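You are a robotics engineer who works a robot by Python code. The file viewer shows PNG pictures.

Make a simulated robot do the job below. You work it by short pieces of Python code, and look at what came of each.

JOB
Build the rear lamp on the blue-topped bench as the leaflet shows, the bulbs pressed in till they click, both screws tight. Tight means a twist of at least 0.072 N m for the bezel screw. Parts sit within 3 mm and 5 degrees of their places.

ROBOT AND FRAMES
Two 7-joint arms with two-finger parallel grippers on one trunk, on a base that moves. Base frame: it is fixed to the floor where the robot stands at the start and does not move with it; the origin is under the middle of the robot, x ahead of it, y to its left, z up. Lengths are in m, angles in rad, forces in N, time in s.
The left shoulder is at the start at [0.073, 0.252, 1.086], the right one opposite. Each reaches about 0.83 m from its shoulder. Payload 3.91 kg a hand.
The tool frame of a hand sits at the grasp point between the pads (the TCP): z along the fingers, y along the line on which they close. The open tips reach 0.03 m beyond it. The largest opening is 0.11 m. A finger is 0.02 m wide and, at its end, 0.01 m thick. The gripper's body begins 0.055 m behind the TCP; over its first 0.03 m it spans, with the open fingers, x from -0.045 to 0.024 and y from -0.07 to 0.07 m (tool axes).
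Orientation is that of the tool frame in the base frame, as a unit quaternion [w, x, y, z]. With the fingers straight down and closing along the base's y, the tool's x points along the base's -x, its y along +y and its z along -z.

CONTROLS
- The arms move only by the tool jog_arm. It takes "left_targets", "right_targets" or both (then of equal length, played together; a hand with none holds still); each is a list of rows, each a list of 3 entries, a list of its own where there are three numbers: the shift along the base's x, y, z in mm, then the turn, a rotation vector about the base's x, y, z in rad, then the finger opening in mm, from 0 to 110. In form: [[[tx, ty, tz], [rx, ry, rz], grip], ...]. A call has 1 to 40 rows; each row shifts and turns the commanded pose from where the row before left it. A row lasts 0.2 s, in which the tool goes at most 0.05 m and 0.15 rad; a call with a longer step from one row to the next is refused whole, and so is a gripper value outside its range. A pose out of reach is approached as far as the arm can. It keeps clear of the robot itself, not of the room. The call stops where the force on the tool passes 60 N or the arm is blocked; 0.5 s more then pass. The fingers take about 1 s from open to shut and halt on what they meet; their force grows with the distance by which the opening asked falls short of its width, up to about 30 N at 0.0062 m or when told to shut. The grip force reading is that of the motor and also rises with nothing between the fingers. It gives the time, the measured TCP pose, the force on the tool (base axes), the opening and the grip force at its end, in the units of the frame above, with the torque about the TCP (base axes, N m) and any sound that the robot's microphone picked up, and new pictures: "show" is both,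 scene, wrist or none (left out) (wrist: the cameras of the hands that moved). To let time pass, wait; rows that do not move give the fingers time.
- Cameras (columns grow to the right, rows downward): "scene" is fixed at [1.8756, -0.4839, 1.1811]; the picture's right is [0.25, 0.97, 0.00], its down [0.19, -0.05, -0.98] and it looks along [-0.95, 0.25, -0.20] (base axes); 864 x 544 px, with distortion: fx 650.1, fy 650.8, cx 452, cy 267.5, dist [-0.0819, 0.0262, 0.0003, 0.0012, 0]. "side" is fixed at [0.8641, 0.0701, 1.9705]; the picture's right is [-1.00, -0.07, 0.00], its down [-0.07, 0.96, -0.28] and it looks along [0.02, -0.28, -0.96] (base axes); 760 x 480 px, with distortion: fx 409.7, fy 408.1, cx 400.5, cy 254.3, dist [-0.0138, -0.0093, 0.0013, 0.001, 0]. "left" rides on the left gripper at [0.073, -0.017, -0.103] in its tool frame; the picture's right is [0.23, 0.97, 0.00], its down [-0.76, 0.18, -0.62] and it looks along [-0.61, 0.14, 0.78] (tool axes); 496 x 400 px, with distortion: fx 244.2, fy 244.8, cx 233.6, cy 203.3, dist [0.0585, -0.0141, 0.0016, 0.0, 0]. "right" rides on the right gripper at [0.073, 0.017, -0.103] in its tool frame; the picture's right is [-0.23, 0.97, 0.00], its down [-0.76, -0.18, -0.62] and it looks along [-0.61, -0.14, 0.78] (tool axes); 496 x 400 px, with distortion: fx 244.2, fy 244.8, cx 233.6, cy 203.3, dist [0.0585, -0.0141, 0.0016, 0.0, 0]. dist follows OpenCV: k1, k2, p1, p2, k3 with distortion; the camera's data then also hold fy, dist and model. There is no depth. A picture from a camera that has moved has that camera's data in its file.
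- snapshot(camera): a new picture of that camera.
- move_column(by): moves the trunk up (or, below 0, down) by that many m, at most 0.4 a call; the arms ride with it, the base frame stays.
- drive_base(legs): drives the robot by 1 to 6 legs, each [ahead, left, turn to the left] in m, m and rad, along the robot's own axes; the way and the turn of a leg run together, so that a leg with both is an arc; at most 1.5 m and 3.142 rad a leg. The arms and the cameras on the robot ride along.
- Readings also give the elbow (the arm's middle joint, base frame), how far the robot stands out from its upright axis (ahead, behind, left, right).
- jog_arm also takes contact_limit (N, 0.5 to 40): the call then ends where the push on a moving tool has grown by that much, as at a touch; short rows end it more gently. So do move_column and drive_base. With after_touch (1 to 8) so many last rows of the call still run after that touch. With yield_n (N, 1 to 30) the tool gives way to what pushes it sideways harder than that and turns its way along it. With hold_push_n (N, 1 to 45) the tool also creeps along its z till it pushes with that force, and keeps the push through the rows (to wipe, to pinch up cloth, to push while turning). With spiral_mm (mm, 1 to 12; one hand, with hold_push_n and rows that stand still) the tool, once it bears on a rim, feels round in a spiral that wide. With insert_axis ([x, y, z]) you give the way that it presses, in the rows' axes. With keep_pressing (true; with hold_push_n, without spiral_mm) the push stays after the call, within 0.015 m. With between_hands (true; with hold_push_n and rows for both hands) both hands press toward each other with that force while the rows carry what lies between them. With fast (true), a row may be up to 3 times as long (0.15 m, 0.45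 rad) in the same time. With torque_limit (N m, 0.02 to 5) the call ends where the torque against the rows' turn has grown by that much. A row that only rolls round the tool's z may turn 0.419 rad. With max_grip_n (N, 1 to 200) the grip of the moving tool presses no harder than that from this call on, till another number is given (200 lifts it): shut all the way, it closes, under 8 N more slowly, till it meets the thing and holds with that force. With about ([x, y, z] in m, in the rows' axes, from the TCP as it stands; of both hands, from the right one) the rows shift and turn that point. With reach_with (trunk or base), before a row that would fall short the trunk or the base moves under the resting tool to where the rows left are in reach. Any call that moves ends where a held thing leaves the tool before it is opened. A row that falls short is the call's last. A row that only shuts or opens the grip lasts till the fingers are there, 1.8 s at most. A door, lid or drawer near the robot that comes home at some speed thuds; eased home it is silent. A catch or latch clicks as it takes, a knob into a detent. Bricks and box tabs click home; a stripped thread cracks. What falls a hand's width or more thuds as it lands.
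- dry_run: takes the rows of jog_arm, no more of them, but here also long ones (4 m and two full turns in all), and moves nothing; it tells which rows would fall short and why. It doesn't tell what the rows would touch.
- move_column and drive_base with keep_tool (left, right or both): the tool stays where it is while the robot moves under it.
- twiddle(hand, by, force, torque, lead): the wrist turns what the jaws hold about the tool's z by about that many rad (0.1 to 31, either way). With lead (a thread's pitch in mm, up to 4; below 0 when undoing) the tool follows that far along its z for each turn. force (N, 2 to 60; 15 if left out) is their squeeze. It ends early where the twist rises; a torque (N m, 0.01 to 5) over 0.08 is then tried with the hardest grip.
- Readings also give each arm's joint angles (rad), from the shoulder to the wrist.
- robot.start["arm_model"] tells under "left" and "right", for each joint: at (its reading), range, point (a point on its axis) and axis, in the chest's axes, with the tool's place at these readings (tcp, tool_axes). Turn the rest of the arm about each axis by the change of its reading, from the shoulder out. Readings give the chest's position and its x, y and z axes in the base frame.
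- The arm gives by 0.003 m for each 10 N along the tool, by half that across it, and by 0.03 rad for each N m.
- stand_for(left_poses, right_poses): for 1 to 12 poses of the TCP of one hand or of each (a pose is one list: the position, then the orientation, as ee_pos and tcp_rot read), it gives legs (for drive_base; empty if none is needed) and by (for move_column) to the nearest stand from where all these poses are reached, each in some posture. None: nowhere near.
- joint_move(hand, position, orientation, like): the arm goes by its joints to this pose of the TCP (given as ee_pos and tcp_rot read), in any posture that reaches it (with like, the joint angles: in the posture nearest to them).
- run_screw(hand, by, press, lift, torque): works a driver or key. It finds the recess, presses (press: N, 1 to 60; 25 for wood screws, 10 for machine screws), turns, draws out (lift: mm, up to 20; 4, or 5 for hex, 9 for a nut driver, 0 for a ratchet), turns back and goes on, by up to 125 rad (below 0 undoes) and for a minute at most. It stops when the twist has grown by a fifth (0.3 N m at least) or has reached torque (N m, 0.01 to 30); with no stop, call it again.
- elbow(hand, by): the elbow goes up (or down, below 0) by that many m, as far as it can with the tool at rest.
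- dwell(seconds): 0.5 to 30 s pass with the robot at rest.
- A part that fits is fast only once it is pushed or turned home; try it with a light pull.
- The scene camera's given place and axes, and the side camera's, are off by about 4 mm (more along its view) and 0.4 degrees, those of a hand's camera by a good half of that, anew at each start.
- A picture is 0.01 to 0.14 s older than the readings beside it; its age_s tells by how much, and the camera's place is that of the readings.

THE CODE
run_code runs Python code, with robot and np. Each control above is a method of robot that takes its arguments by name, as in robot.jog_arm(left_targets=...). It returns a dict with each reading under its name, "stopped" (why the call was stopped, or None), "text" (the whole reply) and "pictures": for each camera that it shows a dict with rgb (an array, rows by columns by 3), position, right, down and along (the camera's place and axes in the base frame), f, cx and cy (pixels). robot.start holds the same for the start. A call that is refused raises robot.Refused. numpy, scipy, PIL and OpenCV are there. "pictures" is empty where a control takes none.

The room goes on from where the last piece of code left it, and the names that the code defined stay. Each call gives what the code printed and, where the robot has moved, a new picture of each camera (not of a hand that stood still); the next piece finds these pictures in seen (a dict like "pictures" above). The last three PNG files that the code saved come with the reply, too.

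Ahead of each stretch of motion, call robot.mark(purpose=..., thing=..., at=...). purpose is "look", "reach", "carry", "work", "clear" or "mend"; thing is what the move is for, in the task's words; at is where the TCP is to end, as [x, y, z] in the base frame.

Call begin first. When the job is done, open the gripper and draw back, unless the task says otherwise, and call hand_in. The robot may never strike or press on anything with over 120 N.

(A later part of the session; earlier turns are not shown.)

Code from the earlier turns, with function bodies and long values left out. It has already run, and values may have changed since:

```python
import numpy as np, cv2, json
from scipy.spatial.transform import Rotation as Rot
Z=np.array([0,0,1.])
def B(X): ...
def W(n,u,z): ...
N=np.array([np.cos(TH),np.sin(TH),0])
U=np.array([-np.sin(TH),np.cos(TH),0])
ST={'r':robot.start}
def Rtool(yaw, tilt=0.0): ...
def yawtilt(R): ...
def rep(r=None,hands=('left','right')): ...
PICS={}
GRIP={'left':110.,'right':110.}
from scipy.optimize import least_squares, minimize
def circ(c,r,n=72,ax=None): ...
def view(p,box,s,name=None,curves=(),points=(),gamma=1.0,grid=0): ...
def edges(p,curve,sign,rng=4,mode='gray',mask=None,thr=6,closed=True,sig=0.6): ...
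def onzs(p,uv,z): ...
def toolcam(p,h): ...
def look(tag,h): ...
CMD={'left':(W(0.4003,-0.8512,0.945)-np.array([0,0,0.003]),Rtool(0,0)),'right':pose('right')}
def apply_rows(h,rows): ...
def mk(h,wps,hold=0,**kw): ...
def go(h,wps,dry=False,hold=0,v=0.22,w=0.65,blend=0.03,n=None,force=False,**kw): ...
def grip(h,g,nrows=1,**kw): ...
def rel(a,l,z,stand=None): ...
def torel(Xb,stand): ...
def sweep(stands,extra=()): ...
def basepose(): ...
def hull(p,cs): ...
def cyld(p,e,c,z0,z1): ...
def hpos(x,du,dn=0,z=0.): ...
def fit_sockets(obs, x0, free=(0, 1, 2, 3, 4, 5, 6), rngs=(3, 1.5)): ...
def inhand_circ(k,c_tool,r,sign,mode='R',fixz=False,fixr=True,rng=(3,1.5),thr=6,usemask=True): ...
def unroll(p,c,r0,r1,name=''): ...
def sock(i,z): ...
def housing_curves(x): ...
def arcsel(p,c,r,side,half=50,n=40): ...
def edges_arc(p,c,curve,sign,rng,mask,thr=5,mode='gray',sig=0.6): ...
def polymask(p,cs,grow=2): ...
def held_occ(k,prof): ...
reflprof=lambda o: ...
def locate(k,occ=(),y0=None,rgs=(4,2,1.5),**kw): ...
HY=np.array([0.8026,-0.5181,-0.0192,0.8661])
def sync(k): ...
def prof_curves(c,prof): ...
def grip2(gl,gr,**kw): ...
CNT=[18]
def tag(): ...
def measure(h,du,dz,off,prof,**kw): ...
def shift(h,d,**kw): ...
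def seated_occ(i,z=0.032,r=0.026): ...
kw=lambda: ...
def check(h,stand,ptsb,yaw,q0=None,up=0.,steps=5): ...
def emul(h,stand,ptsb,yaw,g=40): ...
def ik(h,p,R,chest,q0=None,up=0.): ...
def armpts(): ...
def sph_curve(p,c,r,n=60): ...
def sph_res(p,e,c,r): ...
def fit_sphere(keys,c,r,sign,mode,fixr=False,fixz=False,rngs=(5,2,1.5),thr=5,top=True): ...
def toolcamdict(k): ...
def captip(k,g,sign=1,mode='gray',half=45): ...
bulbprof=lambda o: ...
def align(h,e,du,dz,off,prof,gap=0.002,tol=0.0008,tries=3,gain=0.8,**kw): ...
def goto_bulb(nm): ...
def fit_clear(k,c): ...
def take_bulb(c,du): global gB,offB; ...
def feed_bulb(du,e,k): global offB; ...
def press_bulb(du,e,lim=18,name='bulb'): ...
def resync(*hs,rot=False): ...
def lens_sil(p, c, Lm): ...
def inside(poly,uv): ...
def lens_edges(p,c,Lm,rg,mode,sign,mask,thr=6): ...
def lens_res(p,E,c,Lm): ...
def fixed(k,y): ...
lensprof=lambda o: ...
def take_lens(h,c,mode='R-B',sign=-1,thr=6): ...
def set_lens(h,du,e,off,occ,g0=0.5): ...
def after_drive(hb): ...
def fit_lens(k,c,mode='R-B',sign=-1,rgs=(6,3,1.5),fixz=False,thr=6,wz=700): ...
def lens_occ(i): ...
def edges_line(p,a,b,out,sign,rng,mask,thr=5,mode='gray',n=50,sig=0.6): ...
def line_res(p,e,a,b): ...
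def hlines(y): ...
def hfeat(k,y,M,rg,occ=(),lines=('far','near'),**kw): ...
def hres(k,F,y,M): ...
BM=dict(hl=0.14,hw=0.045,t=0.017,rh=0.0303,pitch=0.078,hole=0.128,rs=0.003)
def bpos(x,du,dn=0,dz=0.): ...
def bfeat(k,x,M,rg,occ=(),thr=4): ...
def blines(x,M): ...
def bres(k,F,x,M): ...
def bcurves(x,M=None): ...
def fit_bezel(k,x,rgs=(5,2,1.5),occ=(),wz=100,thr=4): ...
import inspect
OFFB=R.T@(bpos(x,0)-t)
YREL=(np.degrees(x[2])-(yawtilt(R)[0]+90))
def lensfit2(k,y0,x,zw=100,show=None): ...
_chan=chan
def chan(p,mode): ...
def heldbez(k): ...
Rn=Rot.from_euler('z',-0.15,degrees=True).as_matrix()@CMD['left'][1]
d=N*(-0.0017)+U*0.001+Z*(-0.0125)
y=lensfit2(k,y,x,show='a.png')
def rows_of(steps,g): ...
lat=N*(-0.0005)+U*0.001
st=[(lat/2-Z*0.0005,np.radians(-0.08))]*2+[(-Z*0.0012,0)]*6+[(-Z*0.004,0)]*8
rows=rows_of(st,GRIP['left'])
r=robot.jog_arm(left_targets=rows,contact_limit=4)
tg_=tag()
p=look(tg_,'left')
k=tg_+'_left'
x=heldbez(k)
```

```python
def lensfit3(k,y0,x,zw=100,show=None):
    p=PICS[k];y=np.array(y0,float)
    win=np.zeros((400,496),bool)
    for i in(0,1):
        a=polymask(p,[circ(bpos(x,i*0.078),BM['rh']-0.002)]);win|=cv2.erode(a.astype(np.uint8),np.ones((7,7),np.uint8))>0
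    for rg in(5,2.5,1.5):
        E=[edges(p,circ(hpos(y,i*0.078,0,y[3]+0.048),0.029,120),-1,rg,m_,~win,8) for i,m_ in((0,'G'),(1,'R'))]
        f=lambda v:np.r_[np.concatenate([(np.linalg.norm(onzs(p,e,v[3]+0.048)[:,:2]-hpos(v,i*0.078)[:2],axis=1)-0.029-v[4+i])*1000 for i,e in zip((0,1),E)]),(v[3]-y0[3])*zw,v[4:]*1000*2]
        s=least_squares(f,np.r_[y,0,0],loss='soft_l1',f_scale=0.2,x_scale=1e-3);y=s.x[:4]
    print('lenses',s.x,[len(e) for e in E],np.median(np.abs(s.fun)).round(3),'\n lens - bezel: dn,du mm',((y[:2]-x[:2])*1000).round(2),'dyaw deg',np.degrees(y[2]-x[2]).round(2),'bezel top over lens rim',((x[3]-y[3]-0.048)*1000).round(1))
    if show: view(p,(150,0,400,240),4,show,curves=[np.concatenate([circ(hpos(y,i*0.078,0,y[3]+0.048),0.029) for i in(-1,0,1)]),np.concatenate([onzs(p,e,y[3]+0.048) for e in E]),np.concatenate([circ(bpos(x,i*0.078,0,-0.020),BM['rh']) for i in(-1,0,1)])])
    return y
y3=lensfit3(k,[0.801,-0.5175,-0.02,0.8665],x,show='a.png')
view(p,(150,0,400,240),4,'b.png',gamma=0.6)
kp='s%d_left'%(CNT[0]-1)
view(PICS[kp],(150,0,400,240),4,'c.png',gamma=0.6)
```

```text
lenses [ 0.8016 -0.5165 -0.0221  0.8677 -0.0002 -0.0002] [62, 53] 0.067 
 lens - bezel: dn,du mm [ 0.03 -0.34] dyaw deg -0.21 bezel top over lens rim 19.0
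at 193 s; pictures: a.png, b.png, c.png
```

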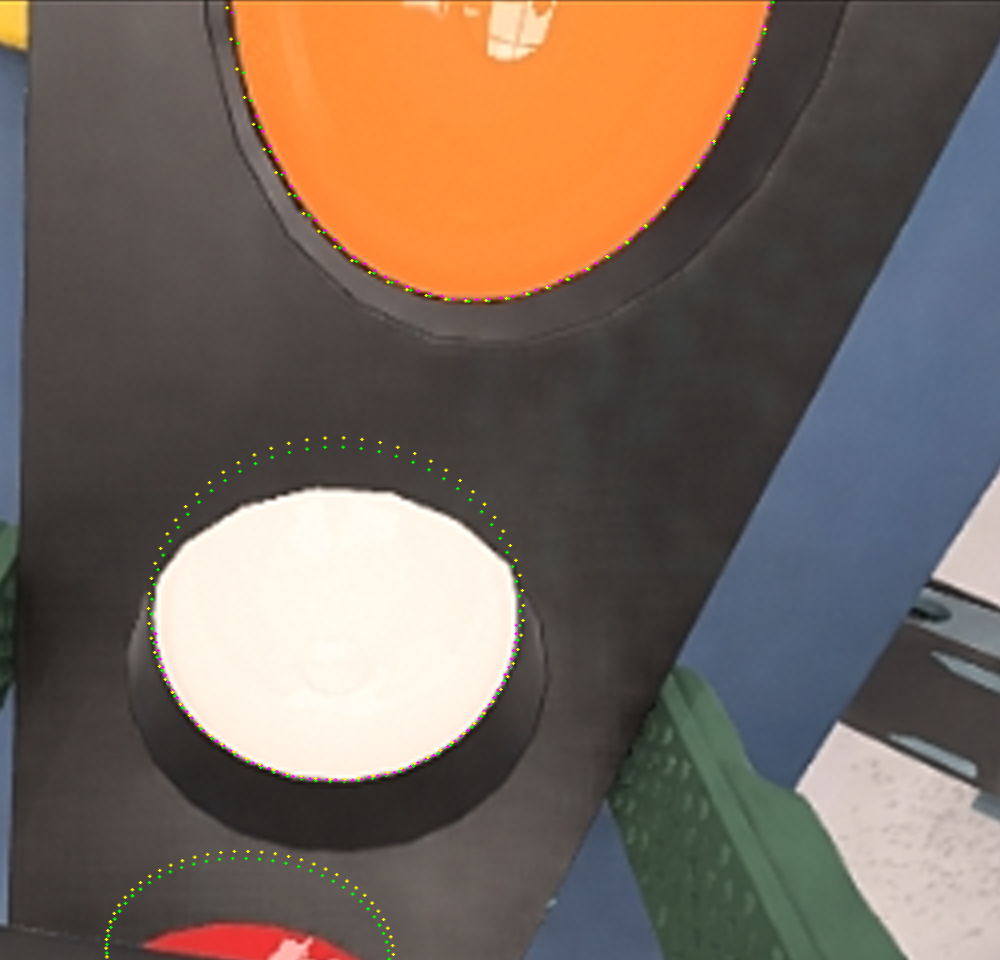

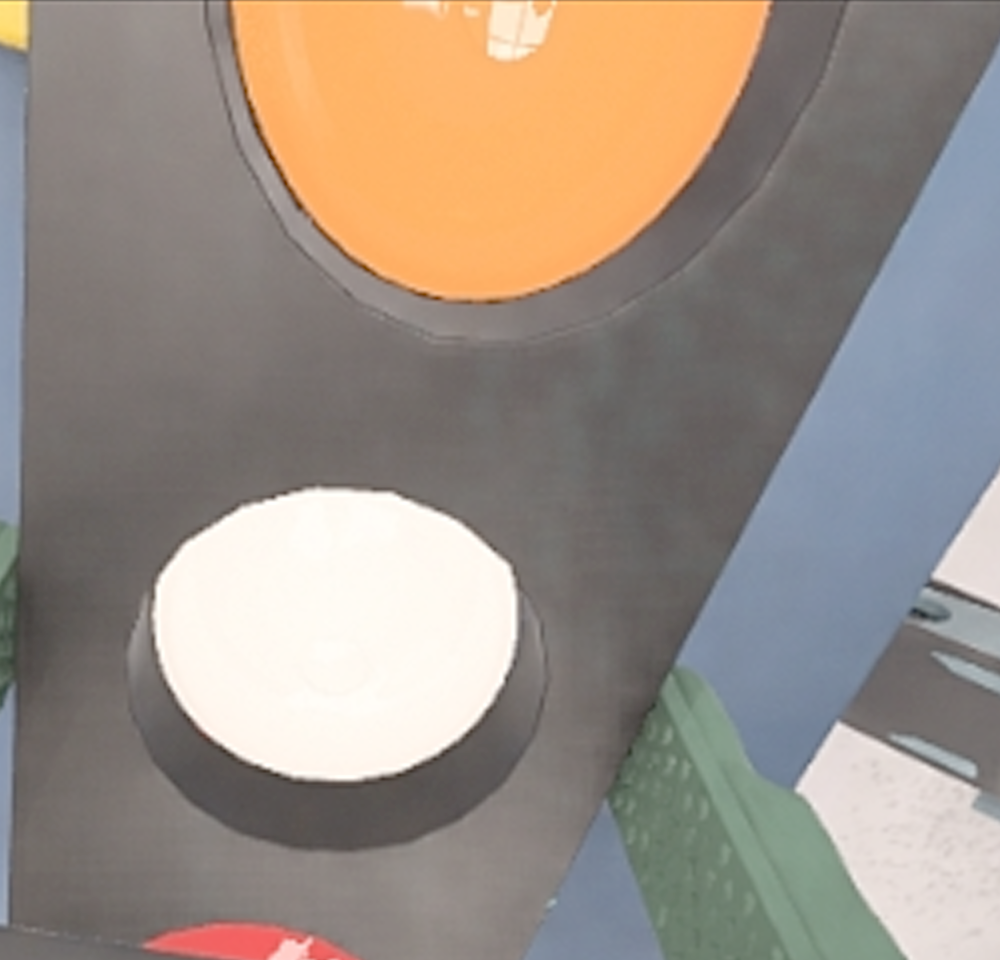

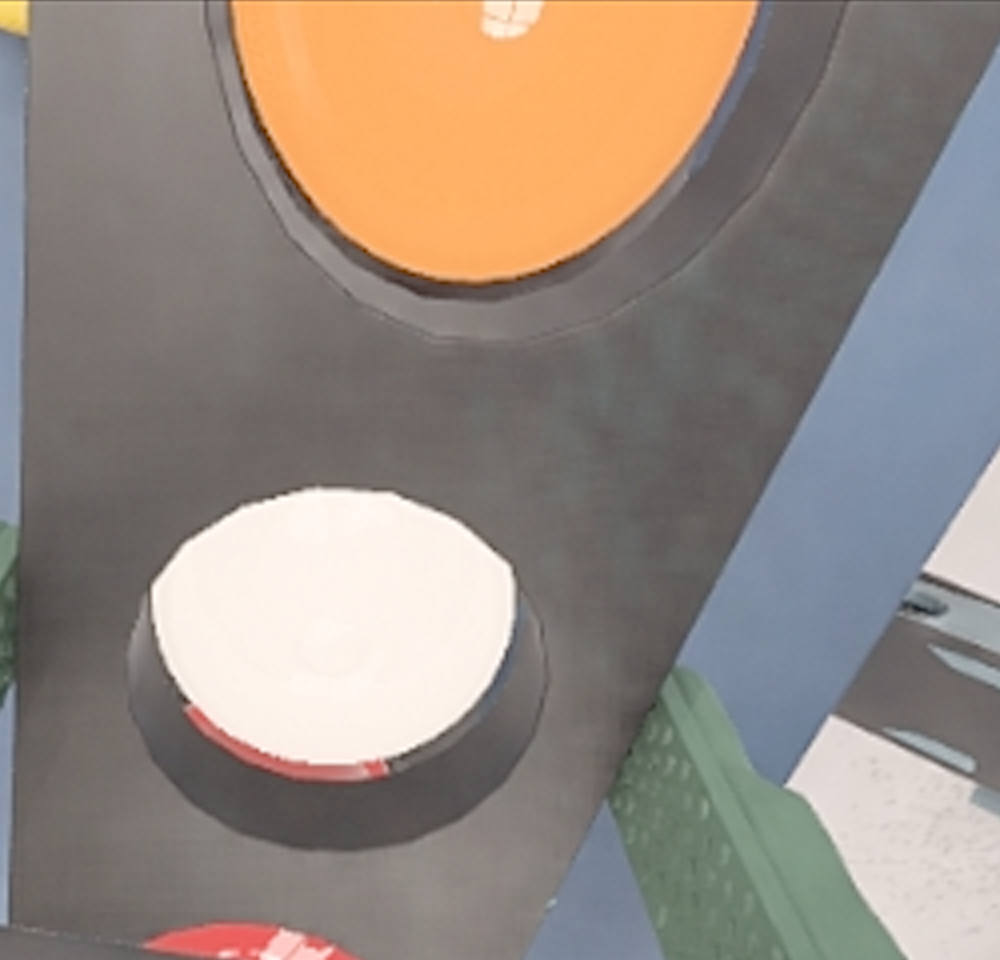

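```python
rows=rows_of([(-U*0.00025+N*0.00003,0)]*4+[(np.zeros(3),0)]*2,GRIP['left'])
r=robot.jog_arm(left_targets=rows,hold_push_n=3);apply_rows('left',rows);rep(r,('left',));resync('left')
tg_=tag();p=look(tg_,'left');k=tg_+'_left'
x=heldbez(k)
view(p,(150,0,400,240),4,'b.png',gamma=0.6)
```

```text
t 194.3 stopped: None | base [  1.1244  -0.5425 183.5668] chest [ 1.0661 -0.5488  1.0966]
  left tcp [ 0.8008 -0.5172  0.9501] (-91.36, 0.06, -0.1) w 0.0895 gf 29.7 F [-0.6  0.  -1.7] T [-0.003  0.014 -0.01 ] elb [ 0.733 -0.818  1.108] q [2.157, 0.068, -1.436, 2.016, -1.464, 1.676, 0.297]
  >> left_mean force : [0.8, -0.03, -0.71]
  >> right_mean force : [0.32, -0.19, 0.16]
  >> left joints allow a turn about the tool's z of : [3.316, -2.967]
   cam-derived tcp [ 0.7986 -0.5177  0.9507] (-91.28, 0.02, 0.02) | cmd [ 0.7986 -0.5177  0.9507] (-91.46, 0.0, 0.0)
at 194 s; pictures: scene, side, b.png
```

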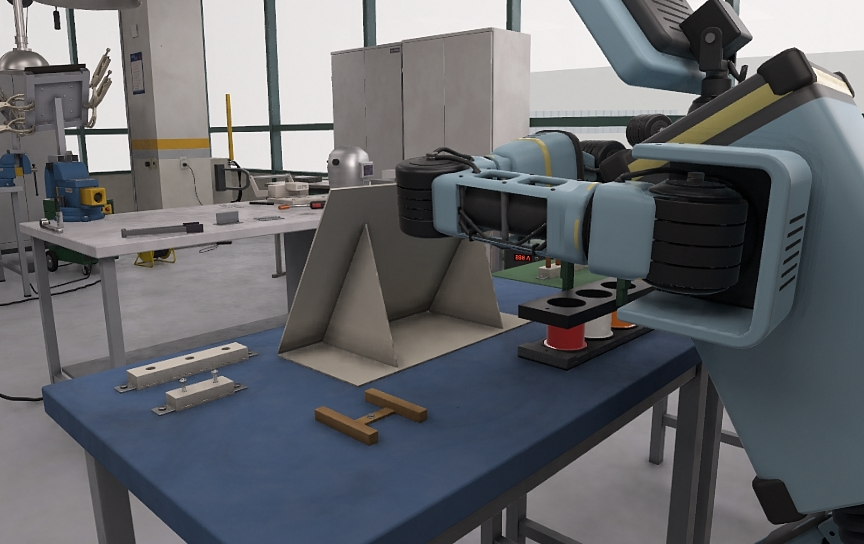

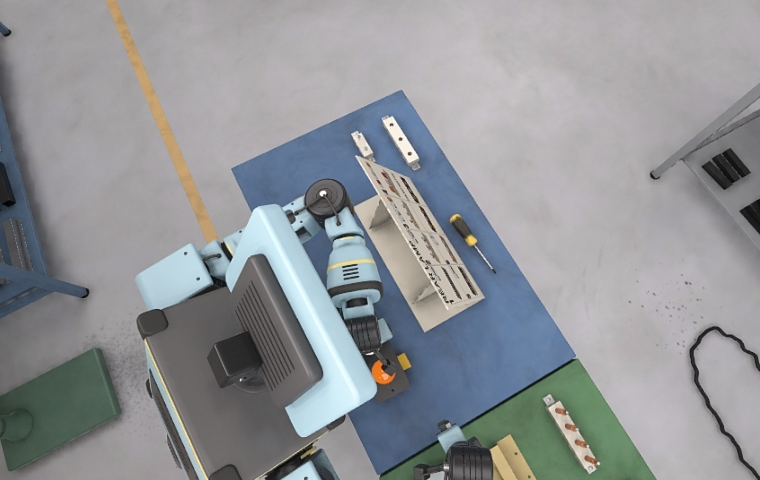

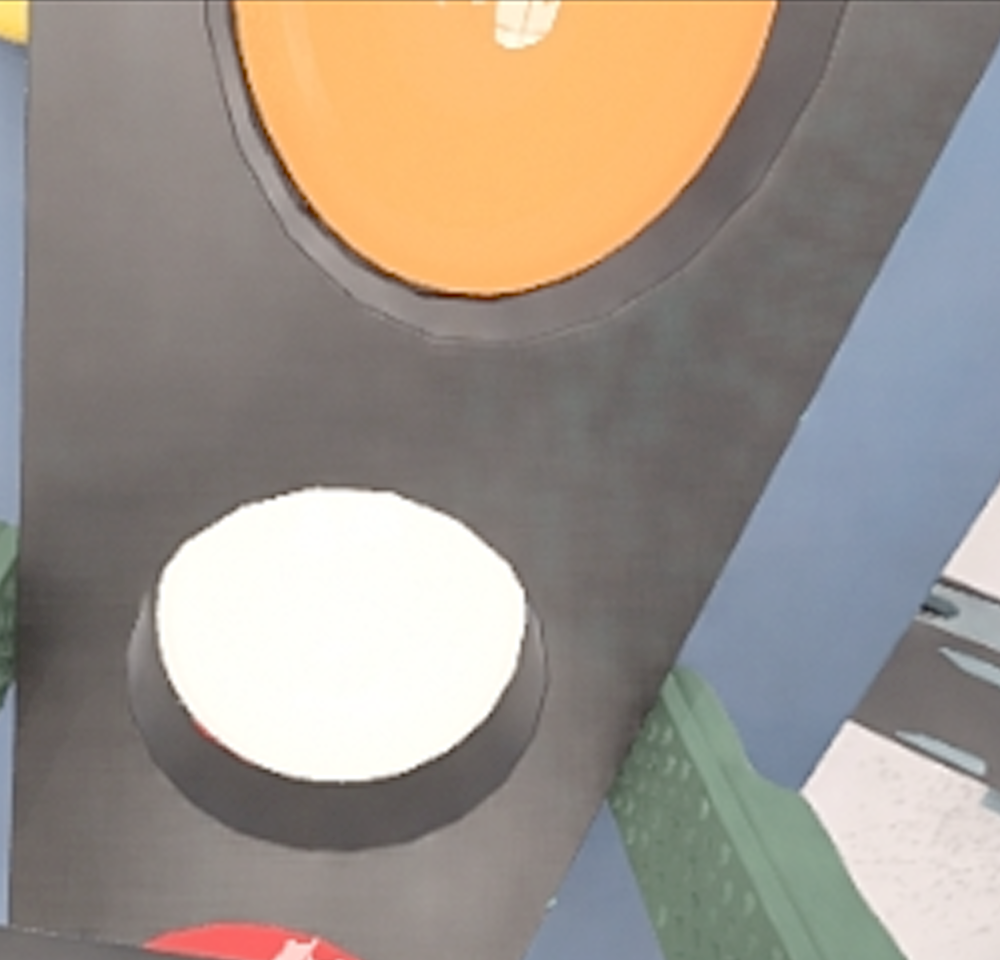

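```python
y3=lensfit3(k,[x[0],x[1],x[2],0.8665],x,show='a.png')
x2=fit_bezel(k,x)
print(r['text'][:1500])
```

```text
lenses [ 0.799  -0.5163 -0.0196  0.8683 -0.0004 -0.0002] [62, 57] 0.069 
 lens - bezel: dn,du mm [0.46 0.63] dyaw deg 0.11 bezel top over lens rim 17.3
   bezel [ 0.7986 -0.5169 -0.0207  0.9337] tool [ 0.0008 -0.0001  0.017 ] yaw rel 0.09 0.112 [('big', 0, 47), ('big', 1, 18), ('line', '+n', 20), ('line', '-n', 17)]
time: 194.3
left_ee_pos: [0.9533, -0.0001, 0.9501]
left_tcp_rot: [0.0, 0.489, 0.873, -0.001]
left_wrist_force: [-0.5, -0.3, -1.7]
left_mean force: [0.8, -0.03, -0.71]
left_torque: [-0.01, 0.01, -0.01]
left_gripper_width: 0.0895
left_grip_force: 29.7
left_joint angles: [2.157, 0.068, -1.436, 2.016, -1.464, 1.676, 0.297]
left_elbow: [1.0598, -0.2899, 1.1077]
right_ee_pos: [0.7385, 0.2164, 0.9983]
right_tcp_rot: [0.0, 0.959, 0.283, 0.0]
right_wrist_force: [-0.2, -0.2, 0.2]
right_mean force: [0.32, -0.19, 0.16]
right_torque: [0.0, 0.03, 0.01]
right_gripper_width: 0.1003
right_grip_force: 0.1
right_joint angles: [2.049, 1.367, -1.131, 2.283, -1.323, 1.864, -2.126]
right_elbow: [0.7616, 0.5083, 1.0933]
left joints allow a turn about the tool's z of: [3.316, -2.967]
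trunk travel left (down, up): [-0.35, 0.165]
robot x, y, heading: [1.2389, 0.1542, -2.506]
stands out: [0.472, 0.306, 0.316, 0.643]
chest position: [1.1933, 0.1172, 1.0966]
chest axes: [[-0.6895, -0.5124, -0.5118], [0.5965, -0.8026, 0.0], [-0.4108, -0.3053, 0.8591]]
at 194 s; pictures: a.png
```

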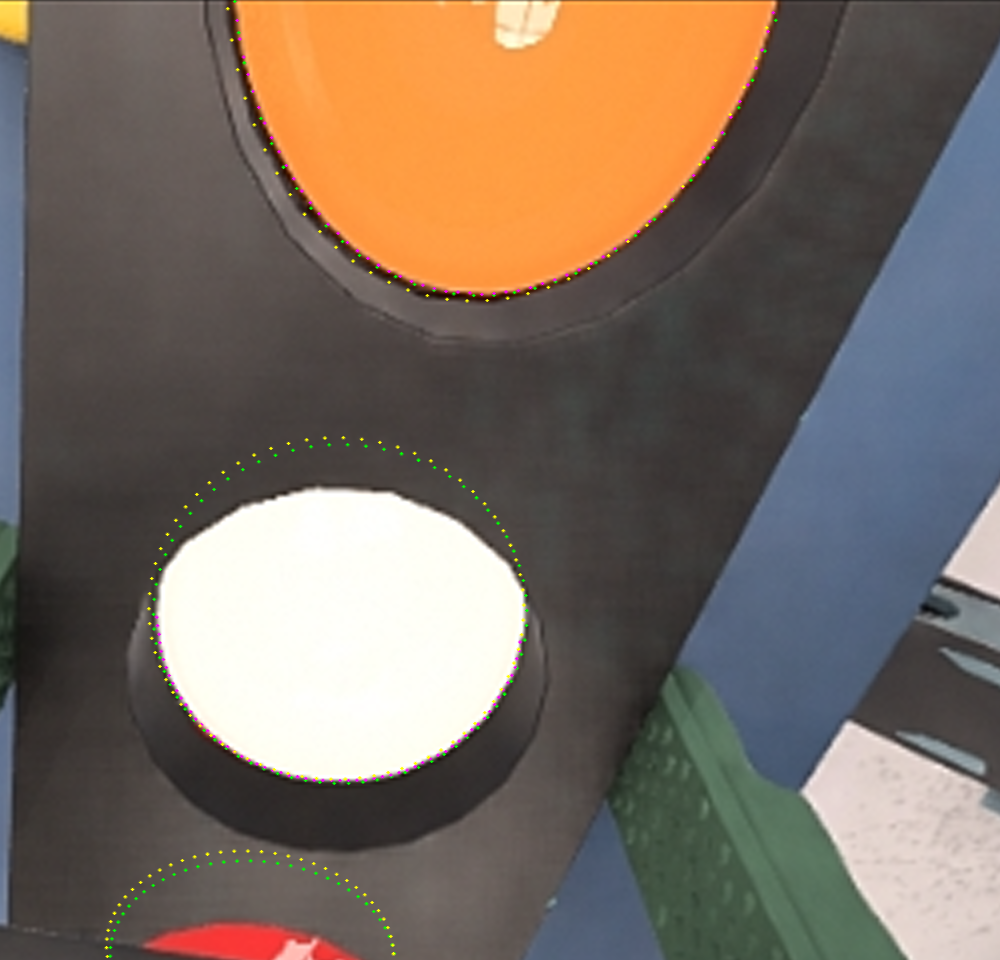

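```python
st=[(N*0.00015+U*0.00012-Z*0.0012,0)]*3+[(-Z*0.0035,0)]*10+[(-Z*0.0012,0)]*10
rows=rows_of(st,GRIP['left'])
r=robot.jog_arm(left_targets=rows,contact_limit=6);apply_rows('left',rows);rep(r,('left',))
if r['stopped']: resync('left')
tg_=tag();p=look(tg_,'left');k=tg_+'_left'
x=heldbez(k)
view(p,(0,0,496,400),2,'a.png',curves=bcurves(x))
```

```text
t 199.0 stopped: stopped in row 21 (left hand): the force on the tool changed by as much as was asked; the commanded pose now lies on the row's line, as far along as the tool got | base [  1.1244  -0.5425 183.5668] chest [ 1.0662 -0.5488  1.0966]
  left tcp [ 0.8005 -0.5176  0.9066] (-91.36, 0.0, 0.0) w 0.0895 gf 30.2 F [ 0.3 -0.2  0.1] T [ 0.046 -0.077  0.02 ] elb [ 0.729 -0.819  1.078] q [2.087, 0.07, -1.52, 2.028, -1.564, 1.623, 0.298]
  >> left joints allow a turn about the tool's z of : [3.142, -2.618]
  >> stopped in row 21 (left hand) : the force on the tool changed by as much as was asked; the commanded pose now lies on the row's line, as far along as the tool got
   cam-derived tcp [ 0.8001 -0.5164  0.9061] (-91.44, -0.01, 0.12) | cmd [ 0.8001 -0.5164  0.9061] (-91.46, 0.0, 0.0)
at 199 s; pictures: scene, left, side, a.png
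```

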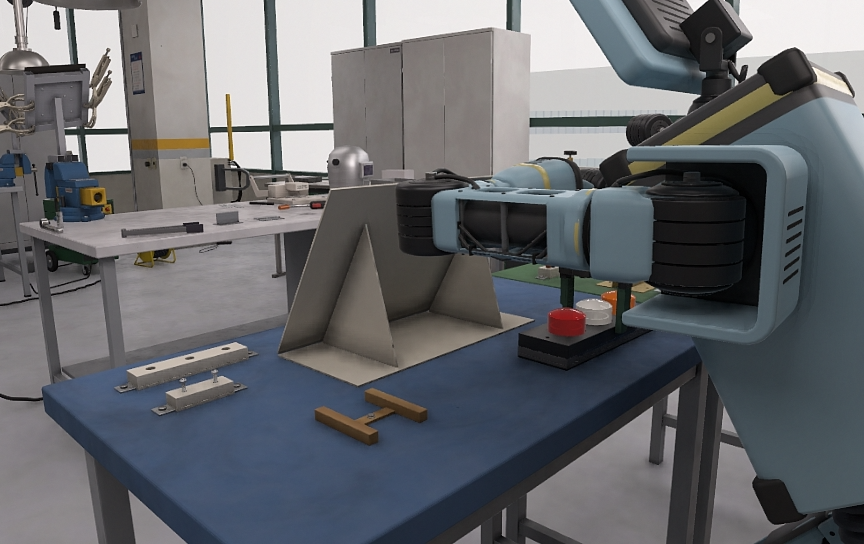

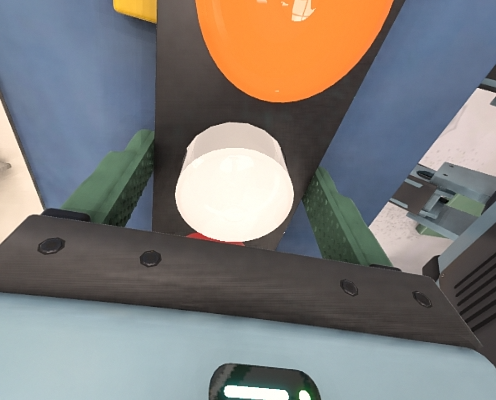

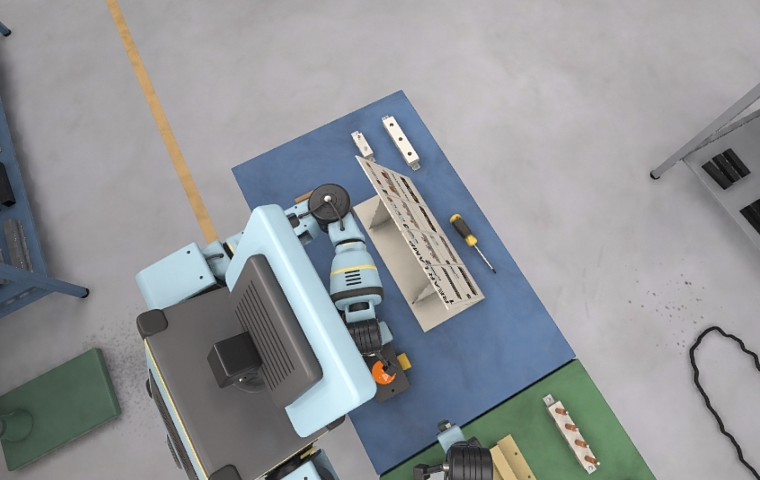

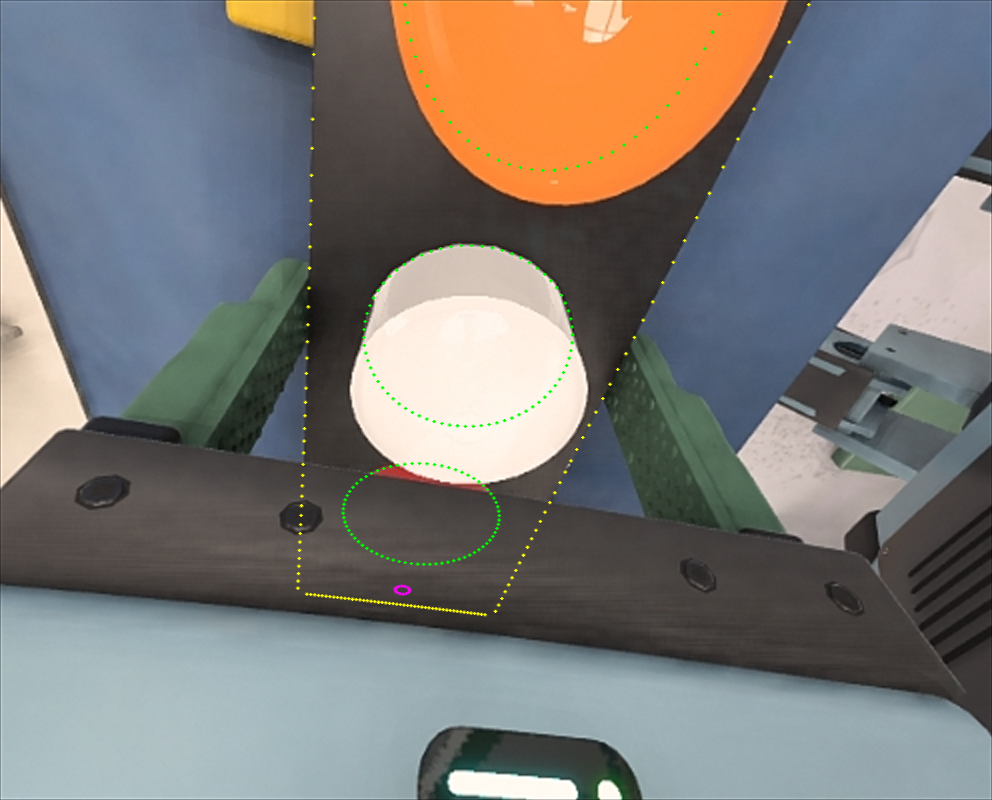

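```python
rr=robot.snapshot(camera='scene');ps=rr['pictures']['scene']
view(ps,(505,285,665,385),6,'a.png',gamma=0.5)
view(seen['side'],(330,340,430,420),8,'b.png',gamma=0.7)
print(x)
```

```text
[ 0.8001 -0.5157 -0.0242  0.889 ]
at 199 s; pictures: a.png, b.png
```

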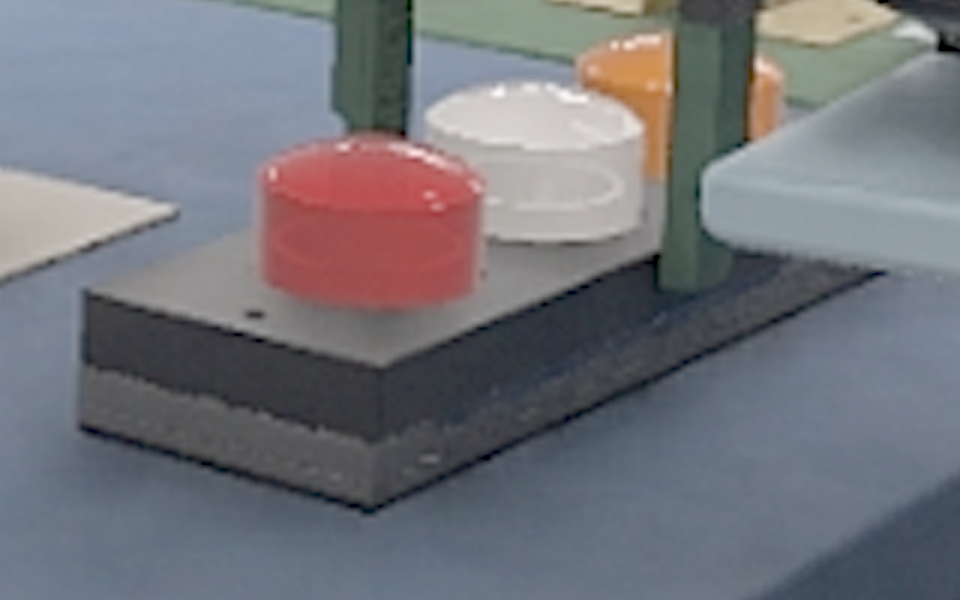

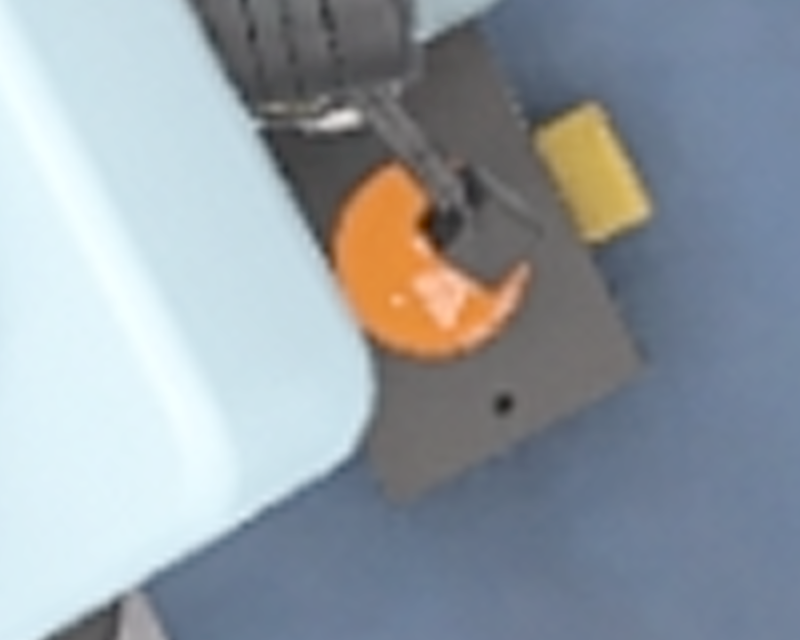

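```python
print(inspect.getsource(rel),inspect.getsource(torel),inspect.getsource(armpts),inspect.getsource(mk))
ST4=(1.26,-0.68,155.)
a=torel(W(0.725,-1.04,0.985),ST4) if 'stand' in inspect.signature(torel).parameters or len(inspect.signature(torel).parameters)>1 else None
print(a)
```

```text
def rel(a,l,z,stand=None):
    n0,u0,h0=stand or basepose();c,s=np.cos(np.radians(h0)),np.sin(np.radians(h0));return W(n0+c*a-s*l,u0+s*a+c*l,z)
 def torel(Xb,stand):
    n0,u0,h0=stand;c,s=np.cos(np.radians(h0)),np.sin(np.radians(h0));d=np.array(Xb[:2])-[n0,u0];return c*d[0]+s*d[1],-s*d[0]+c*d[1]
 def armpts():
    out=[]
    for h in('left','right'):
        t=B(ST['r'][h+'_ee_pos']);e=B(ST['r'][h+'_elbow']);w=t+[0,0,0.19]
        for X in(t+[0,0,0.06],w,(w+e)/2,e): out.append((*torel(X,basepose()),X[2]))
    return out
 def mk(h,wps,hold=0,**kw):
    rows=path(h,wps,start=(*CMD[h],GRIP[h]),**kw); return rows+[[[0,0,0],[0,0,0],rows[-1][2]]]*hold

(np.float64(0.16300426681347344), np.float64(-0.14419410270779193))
at 199 s; pictures: none, as the robot has not moved
```

```python
a,l=torel((0.715,-1.045),ST4);PW=B(rel(a,l,0.99));print(a,l,PW)
q0=np.array(ST['r']['left_joint angles'])
p0=CMD['left'][0]
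wps=[(p0+Z*0.012,None,None),(p0+Z*0.05,None,None),(W(0.805,-0.62,0.99),None,80),(W(*PW),Rtool(240,0),30)]
GR=GRIP['left'];GRIP['left']=104.
go('left',wps,dry=True,v=0.24);GRIP['left']=GR
for nm,pt,yw in(('s1',(0.544,-1.043,0.915),215),('s2',(0.545,-1.088,0.915),215),('h1',(0.800,-0.646,0.92),270),('h2',(0.805,-0.39,0.92),270)):
    o=check('left',ST4,[pt,pt],yw,None,steps=1);print(nm,o[0].round(3))
```

```text
0.33968207839961895 0.5611292949170583 [ 0.8203 -1.1237  0.99  ]
DRY 16 every row is in reach
s1 [ 0.544 -1.043  0.915  0.     0.068  0.568  1.164  1.596 -2.22 ]
s2 [ 0.545 -1.088  0.915  0.     0.113  0.582  1.068  1.596 -2.345]
h1 [ 0.8   -0.646  0.92   0.     0.076  0.369  2.107  1.597  0.222]
h2 [ 0.805 -0.39   0.92   0.     0.113  0.563  1.193  1.603  0.098]
at 199 s; pictures: scene, side
```

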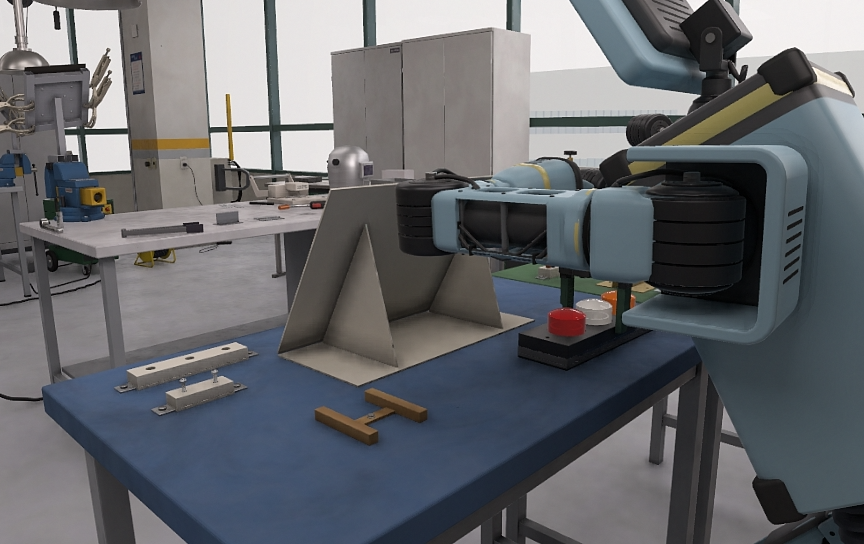

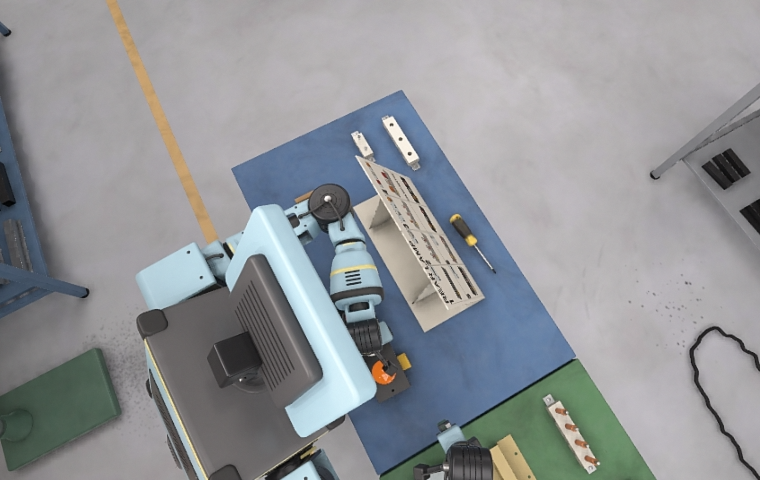

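```python
robot.mark(purpose='clear',thing='bezel',at=[float(v) for v in p0+Z*0.07])
r=grip('left',104)
r=go('left',wps,v=0.24)
rr=robot.snapshot(camera='scene');ps=rr['pictures']['scene']
view(ps,(505,285,665,385),6,'a.png',gamma=0.5)
legs=sweep([ST4],armpts())
```

```text
t 199.5 stopped: None | base [  1.1244  -0.5425 183.5668] chest [ 1.0662 -0.5488  1.0966]
  left tcp [ 0.7988 -0.5178  0.9067] (-91.42, -0.07, 0.36) w 0.1044 gf 0.1 F [ 0.3  0.6 -0.4] T [-0.008  0.005 -0.02 ] elb [ 0.732 -0.818  1.079] q [2.087, 0.073, -1.52, 2.028, -1.564, 1.623, 0.295]
  >> left_mean force : [-0.15, -0.08, 0.04]
  >> right_mean force : [0.16, -0.29, 0.29]
  >> left joints allow a turn about the tool's z of : [3.142, -2.618]
t 203.5 stopped: None | base [  1.1244  -0.5425 183.5668] chest [ 1.0641 -0.5504  1.0913]
  left tcp [ 0.8194 -1.1242  0.9918] (-119.77, 0.16, -0.17) w 0.0303 gf 0.1 F [ 0.1 -0.6  0.2] T [ 0.041  0.009 -0.01 ] elb [ 1.116 -1.13   1.095] q [1.977, 1.749, -1.143, 1.918, -1.445, 1.836, -1.967]
  >> left joints allow a turn about the tool's z of : [1.047, -4.887]
legs [[-0.16   0.111 -0.499]] len [0.2] 
 body-bench [0.108 0.085 0.006 0.    0.096 0.507 0.484] 
 arm-leaflet [0.181 0.181 0.308 0.452 0.289 0.292 0.426 0.57 ]
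at 203 s; pictures: scene, left, side, a.png
```

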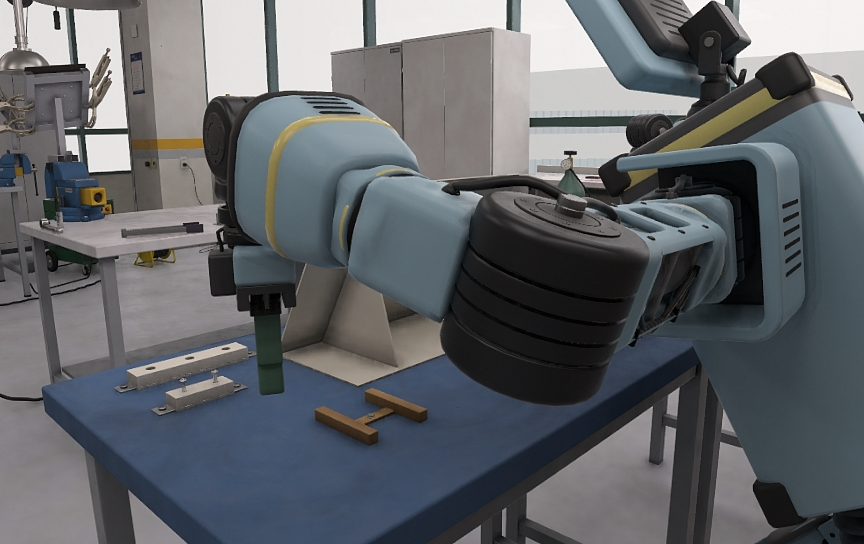

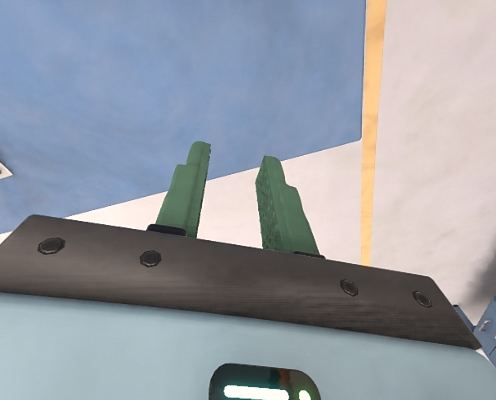

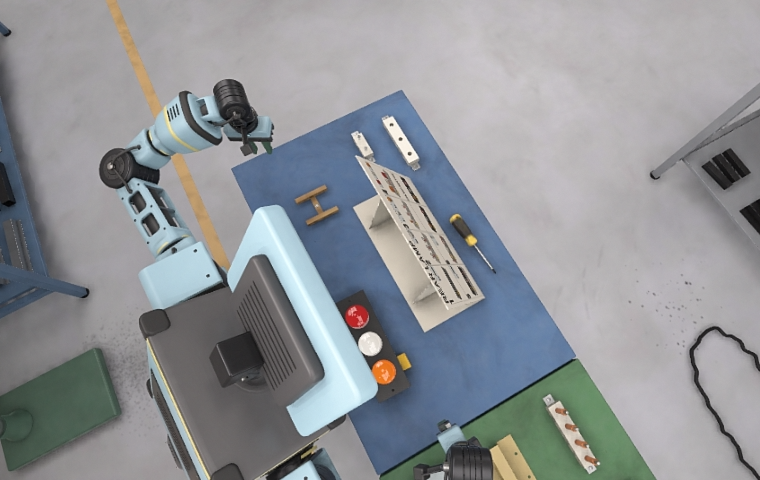

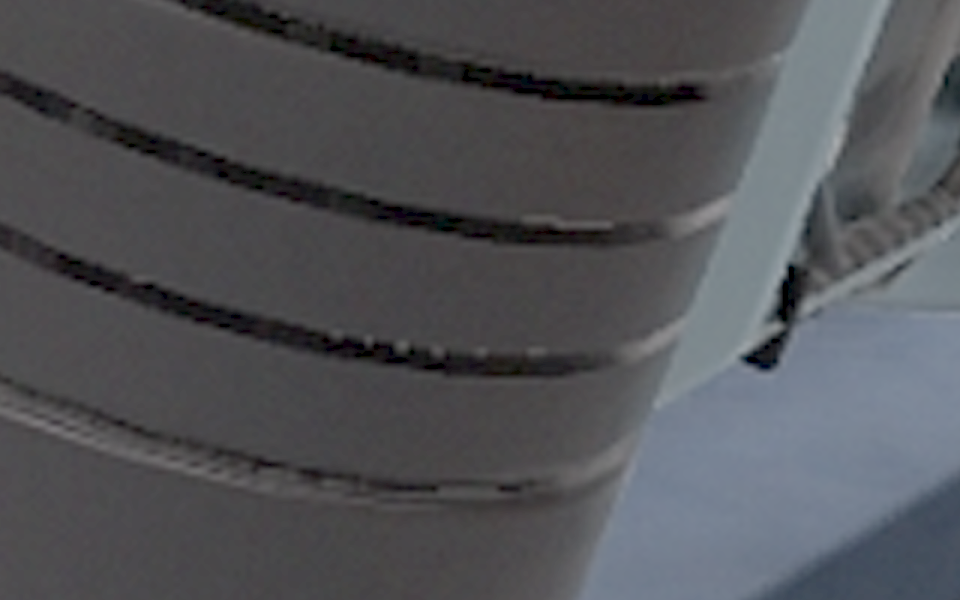

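```python
robot.mark(purpose='reach',thing='bezel screw',at=[float(v) for v in W(0.544,-1.043,0.915)])
r=robot.drive_base(legs=[[float(v) for v in l] for l in legs]);rep(r)
resync(rot=True)
tg_=tag();p=look(tg_,'left');k=tg_+'_left'
view(p,(0,0,496,400),2,'a.png',points=[W(0.544,-1.043,0.887),W(0.545,-1.088,0.887)])
```

```text
t 205.6 stopped: None | base [  1.2636  -0.6811 155.4345] chest [ 1.2108 -0.6611  1.0902]
  left tcp [ 0.7219 -1.0512  0.9931] (-148.17, 0.16, 0.04) w 0.0303 gf 0.2 F [-1.  -0.2  0.2] T [ 0.027  0.042 -0.01 ] elb [ 0.978 -1.197  1.097] q [1.977, 1.751, -1.143, 1.918, -1.445, 1.836, -1.967]
  right tcp [ 1.0778 -0.2144  0.9995] (151.85, 0.12, 0.11) w 0.1003 gf 0.1 F [-0.4 -0.1 -0.4] T [0.   0.   0.02] elb [ 1.346 -0.096  1.091] q [2.077, 1.365, -1.138, 2.279, -1.311, 1.873, -2.124]
   cam-derived tcp [ 0.7213 -1.0517  0.9928] (-148.21, 0.08, -0.13) | cmd [ 0.7213 -1.0517  0.9928] (-148.21, 0.08, -0.13)
at 206 s; pictures: scene, right, left, side, a.png
```

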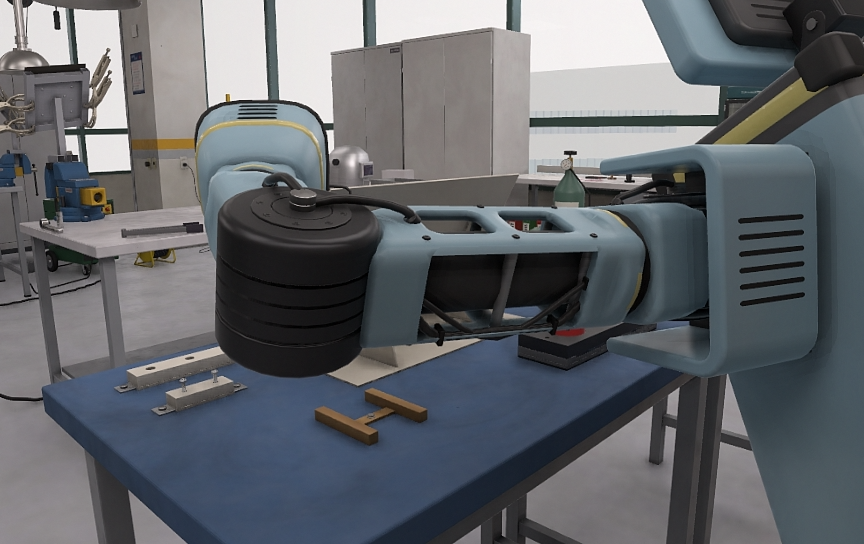

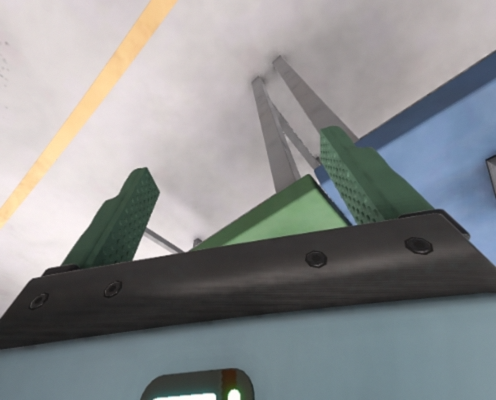

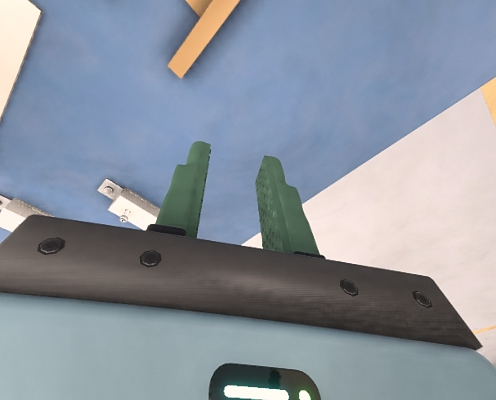

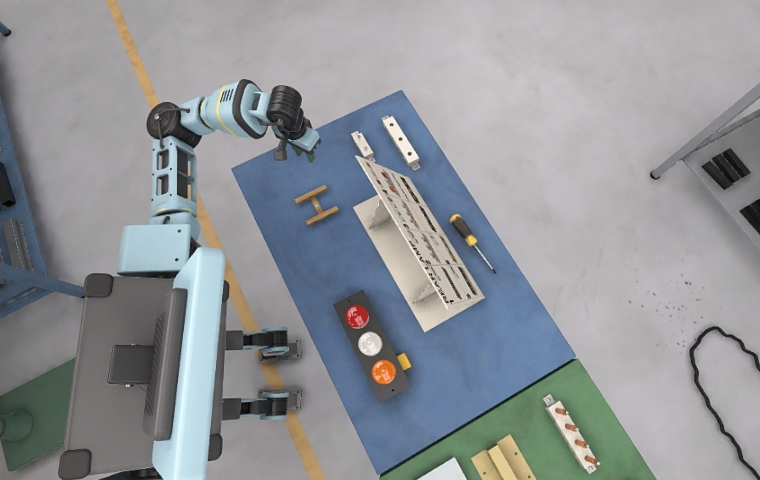

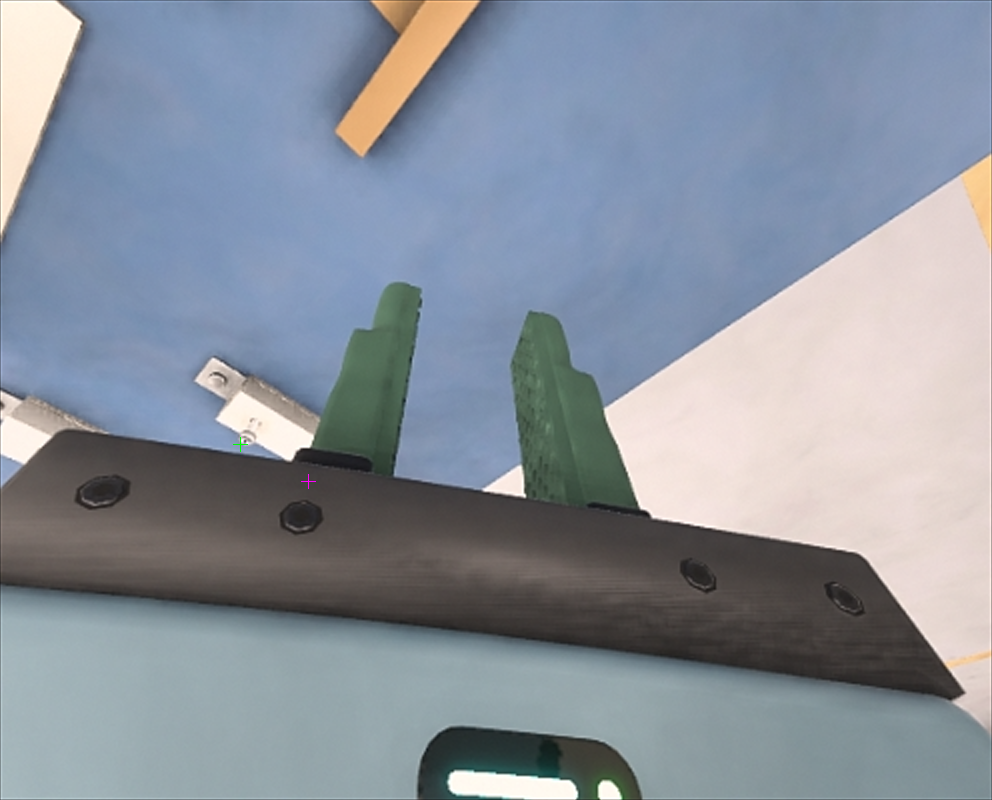

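```python
K_far=k
r=go('left',[(W(0.60,-1.046,0.975),None,None),(W(0.548,-1.043,0.940),Rtool(210,0),30)],hold=3,v=0.2)
tg_=tag();p=look(tg_,'left');k=tg_+'_left';K_h1=k
view(p,(130,60,350,240),4.5,'a.png',points=[W(0.544,-1.043,0.887),W(0.545,-1.088,0.887)],grid=10)
```

```text
t 207.7 stopped: None | base [  1.264   -0.6813 155.3773] chest [ 1.2109 -0.6609  1.0902]
  left tcp [ 0.5486 -1.0408  0.9377] (-149.92, -0.23, 0.28) w 0.0303 gf 0.1 F [-0.6  0.5 -0.7] T [ 0.005  0.008 -0.02 ] elb [ 0.842 -1.109  1.069] q [1.915, 1.251, -1.126, 1.173, -1.728, 1.787, -2.297]
  >> left_mean force : [-0.15, -0.52, 0.03]
  >> right_mean force : [0.37, 0.38, 0.11]
  >> left joints allow a turn about the tool's z of : [0.698, -5.236]
   cam-derived tcp [ 0.5488 -1.0414  0.9373] (-150.02, -0.31, 0.06) | cmd [ 0.548 -1.043  0.94 ] (-150.0, 0.0, -0.0)
at 208 s; pictures: scene, left, side, a.png
```

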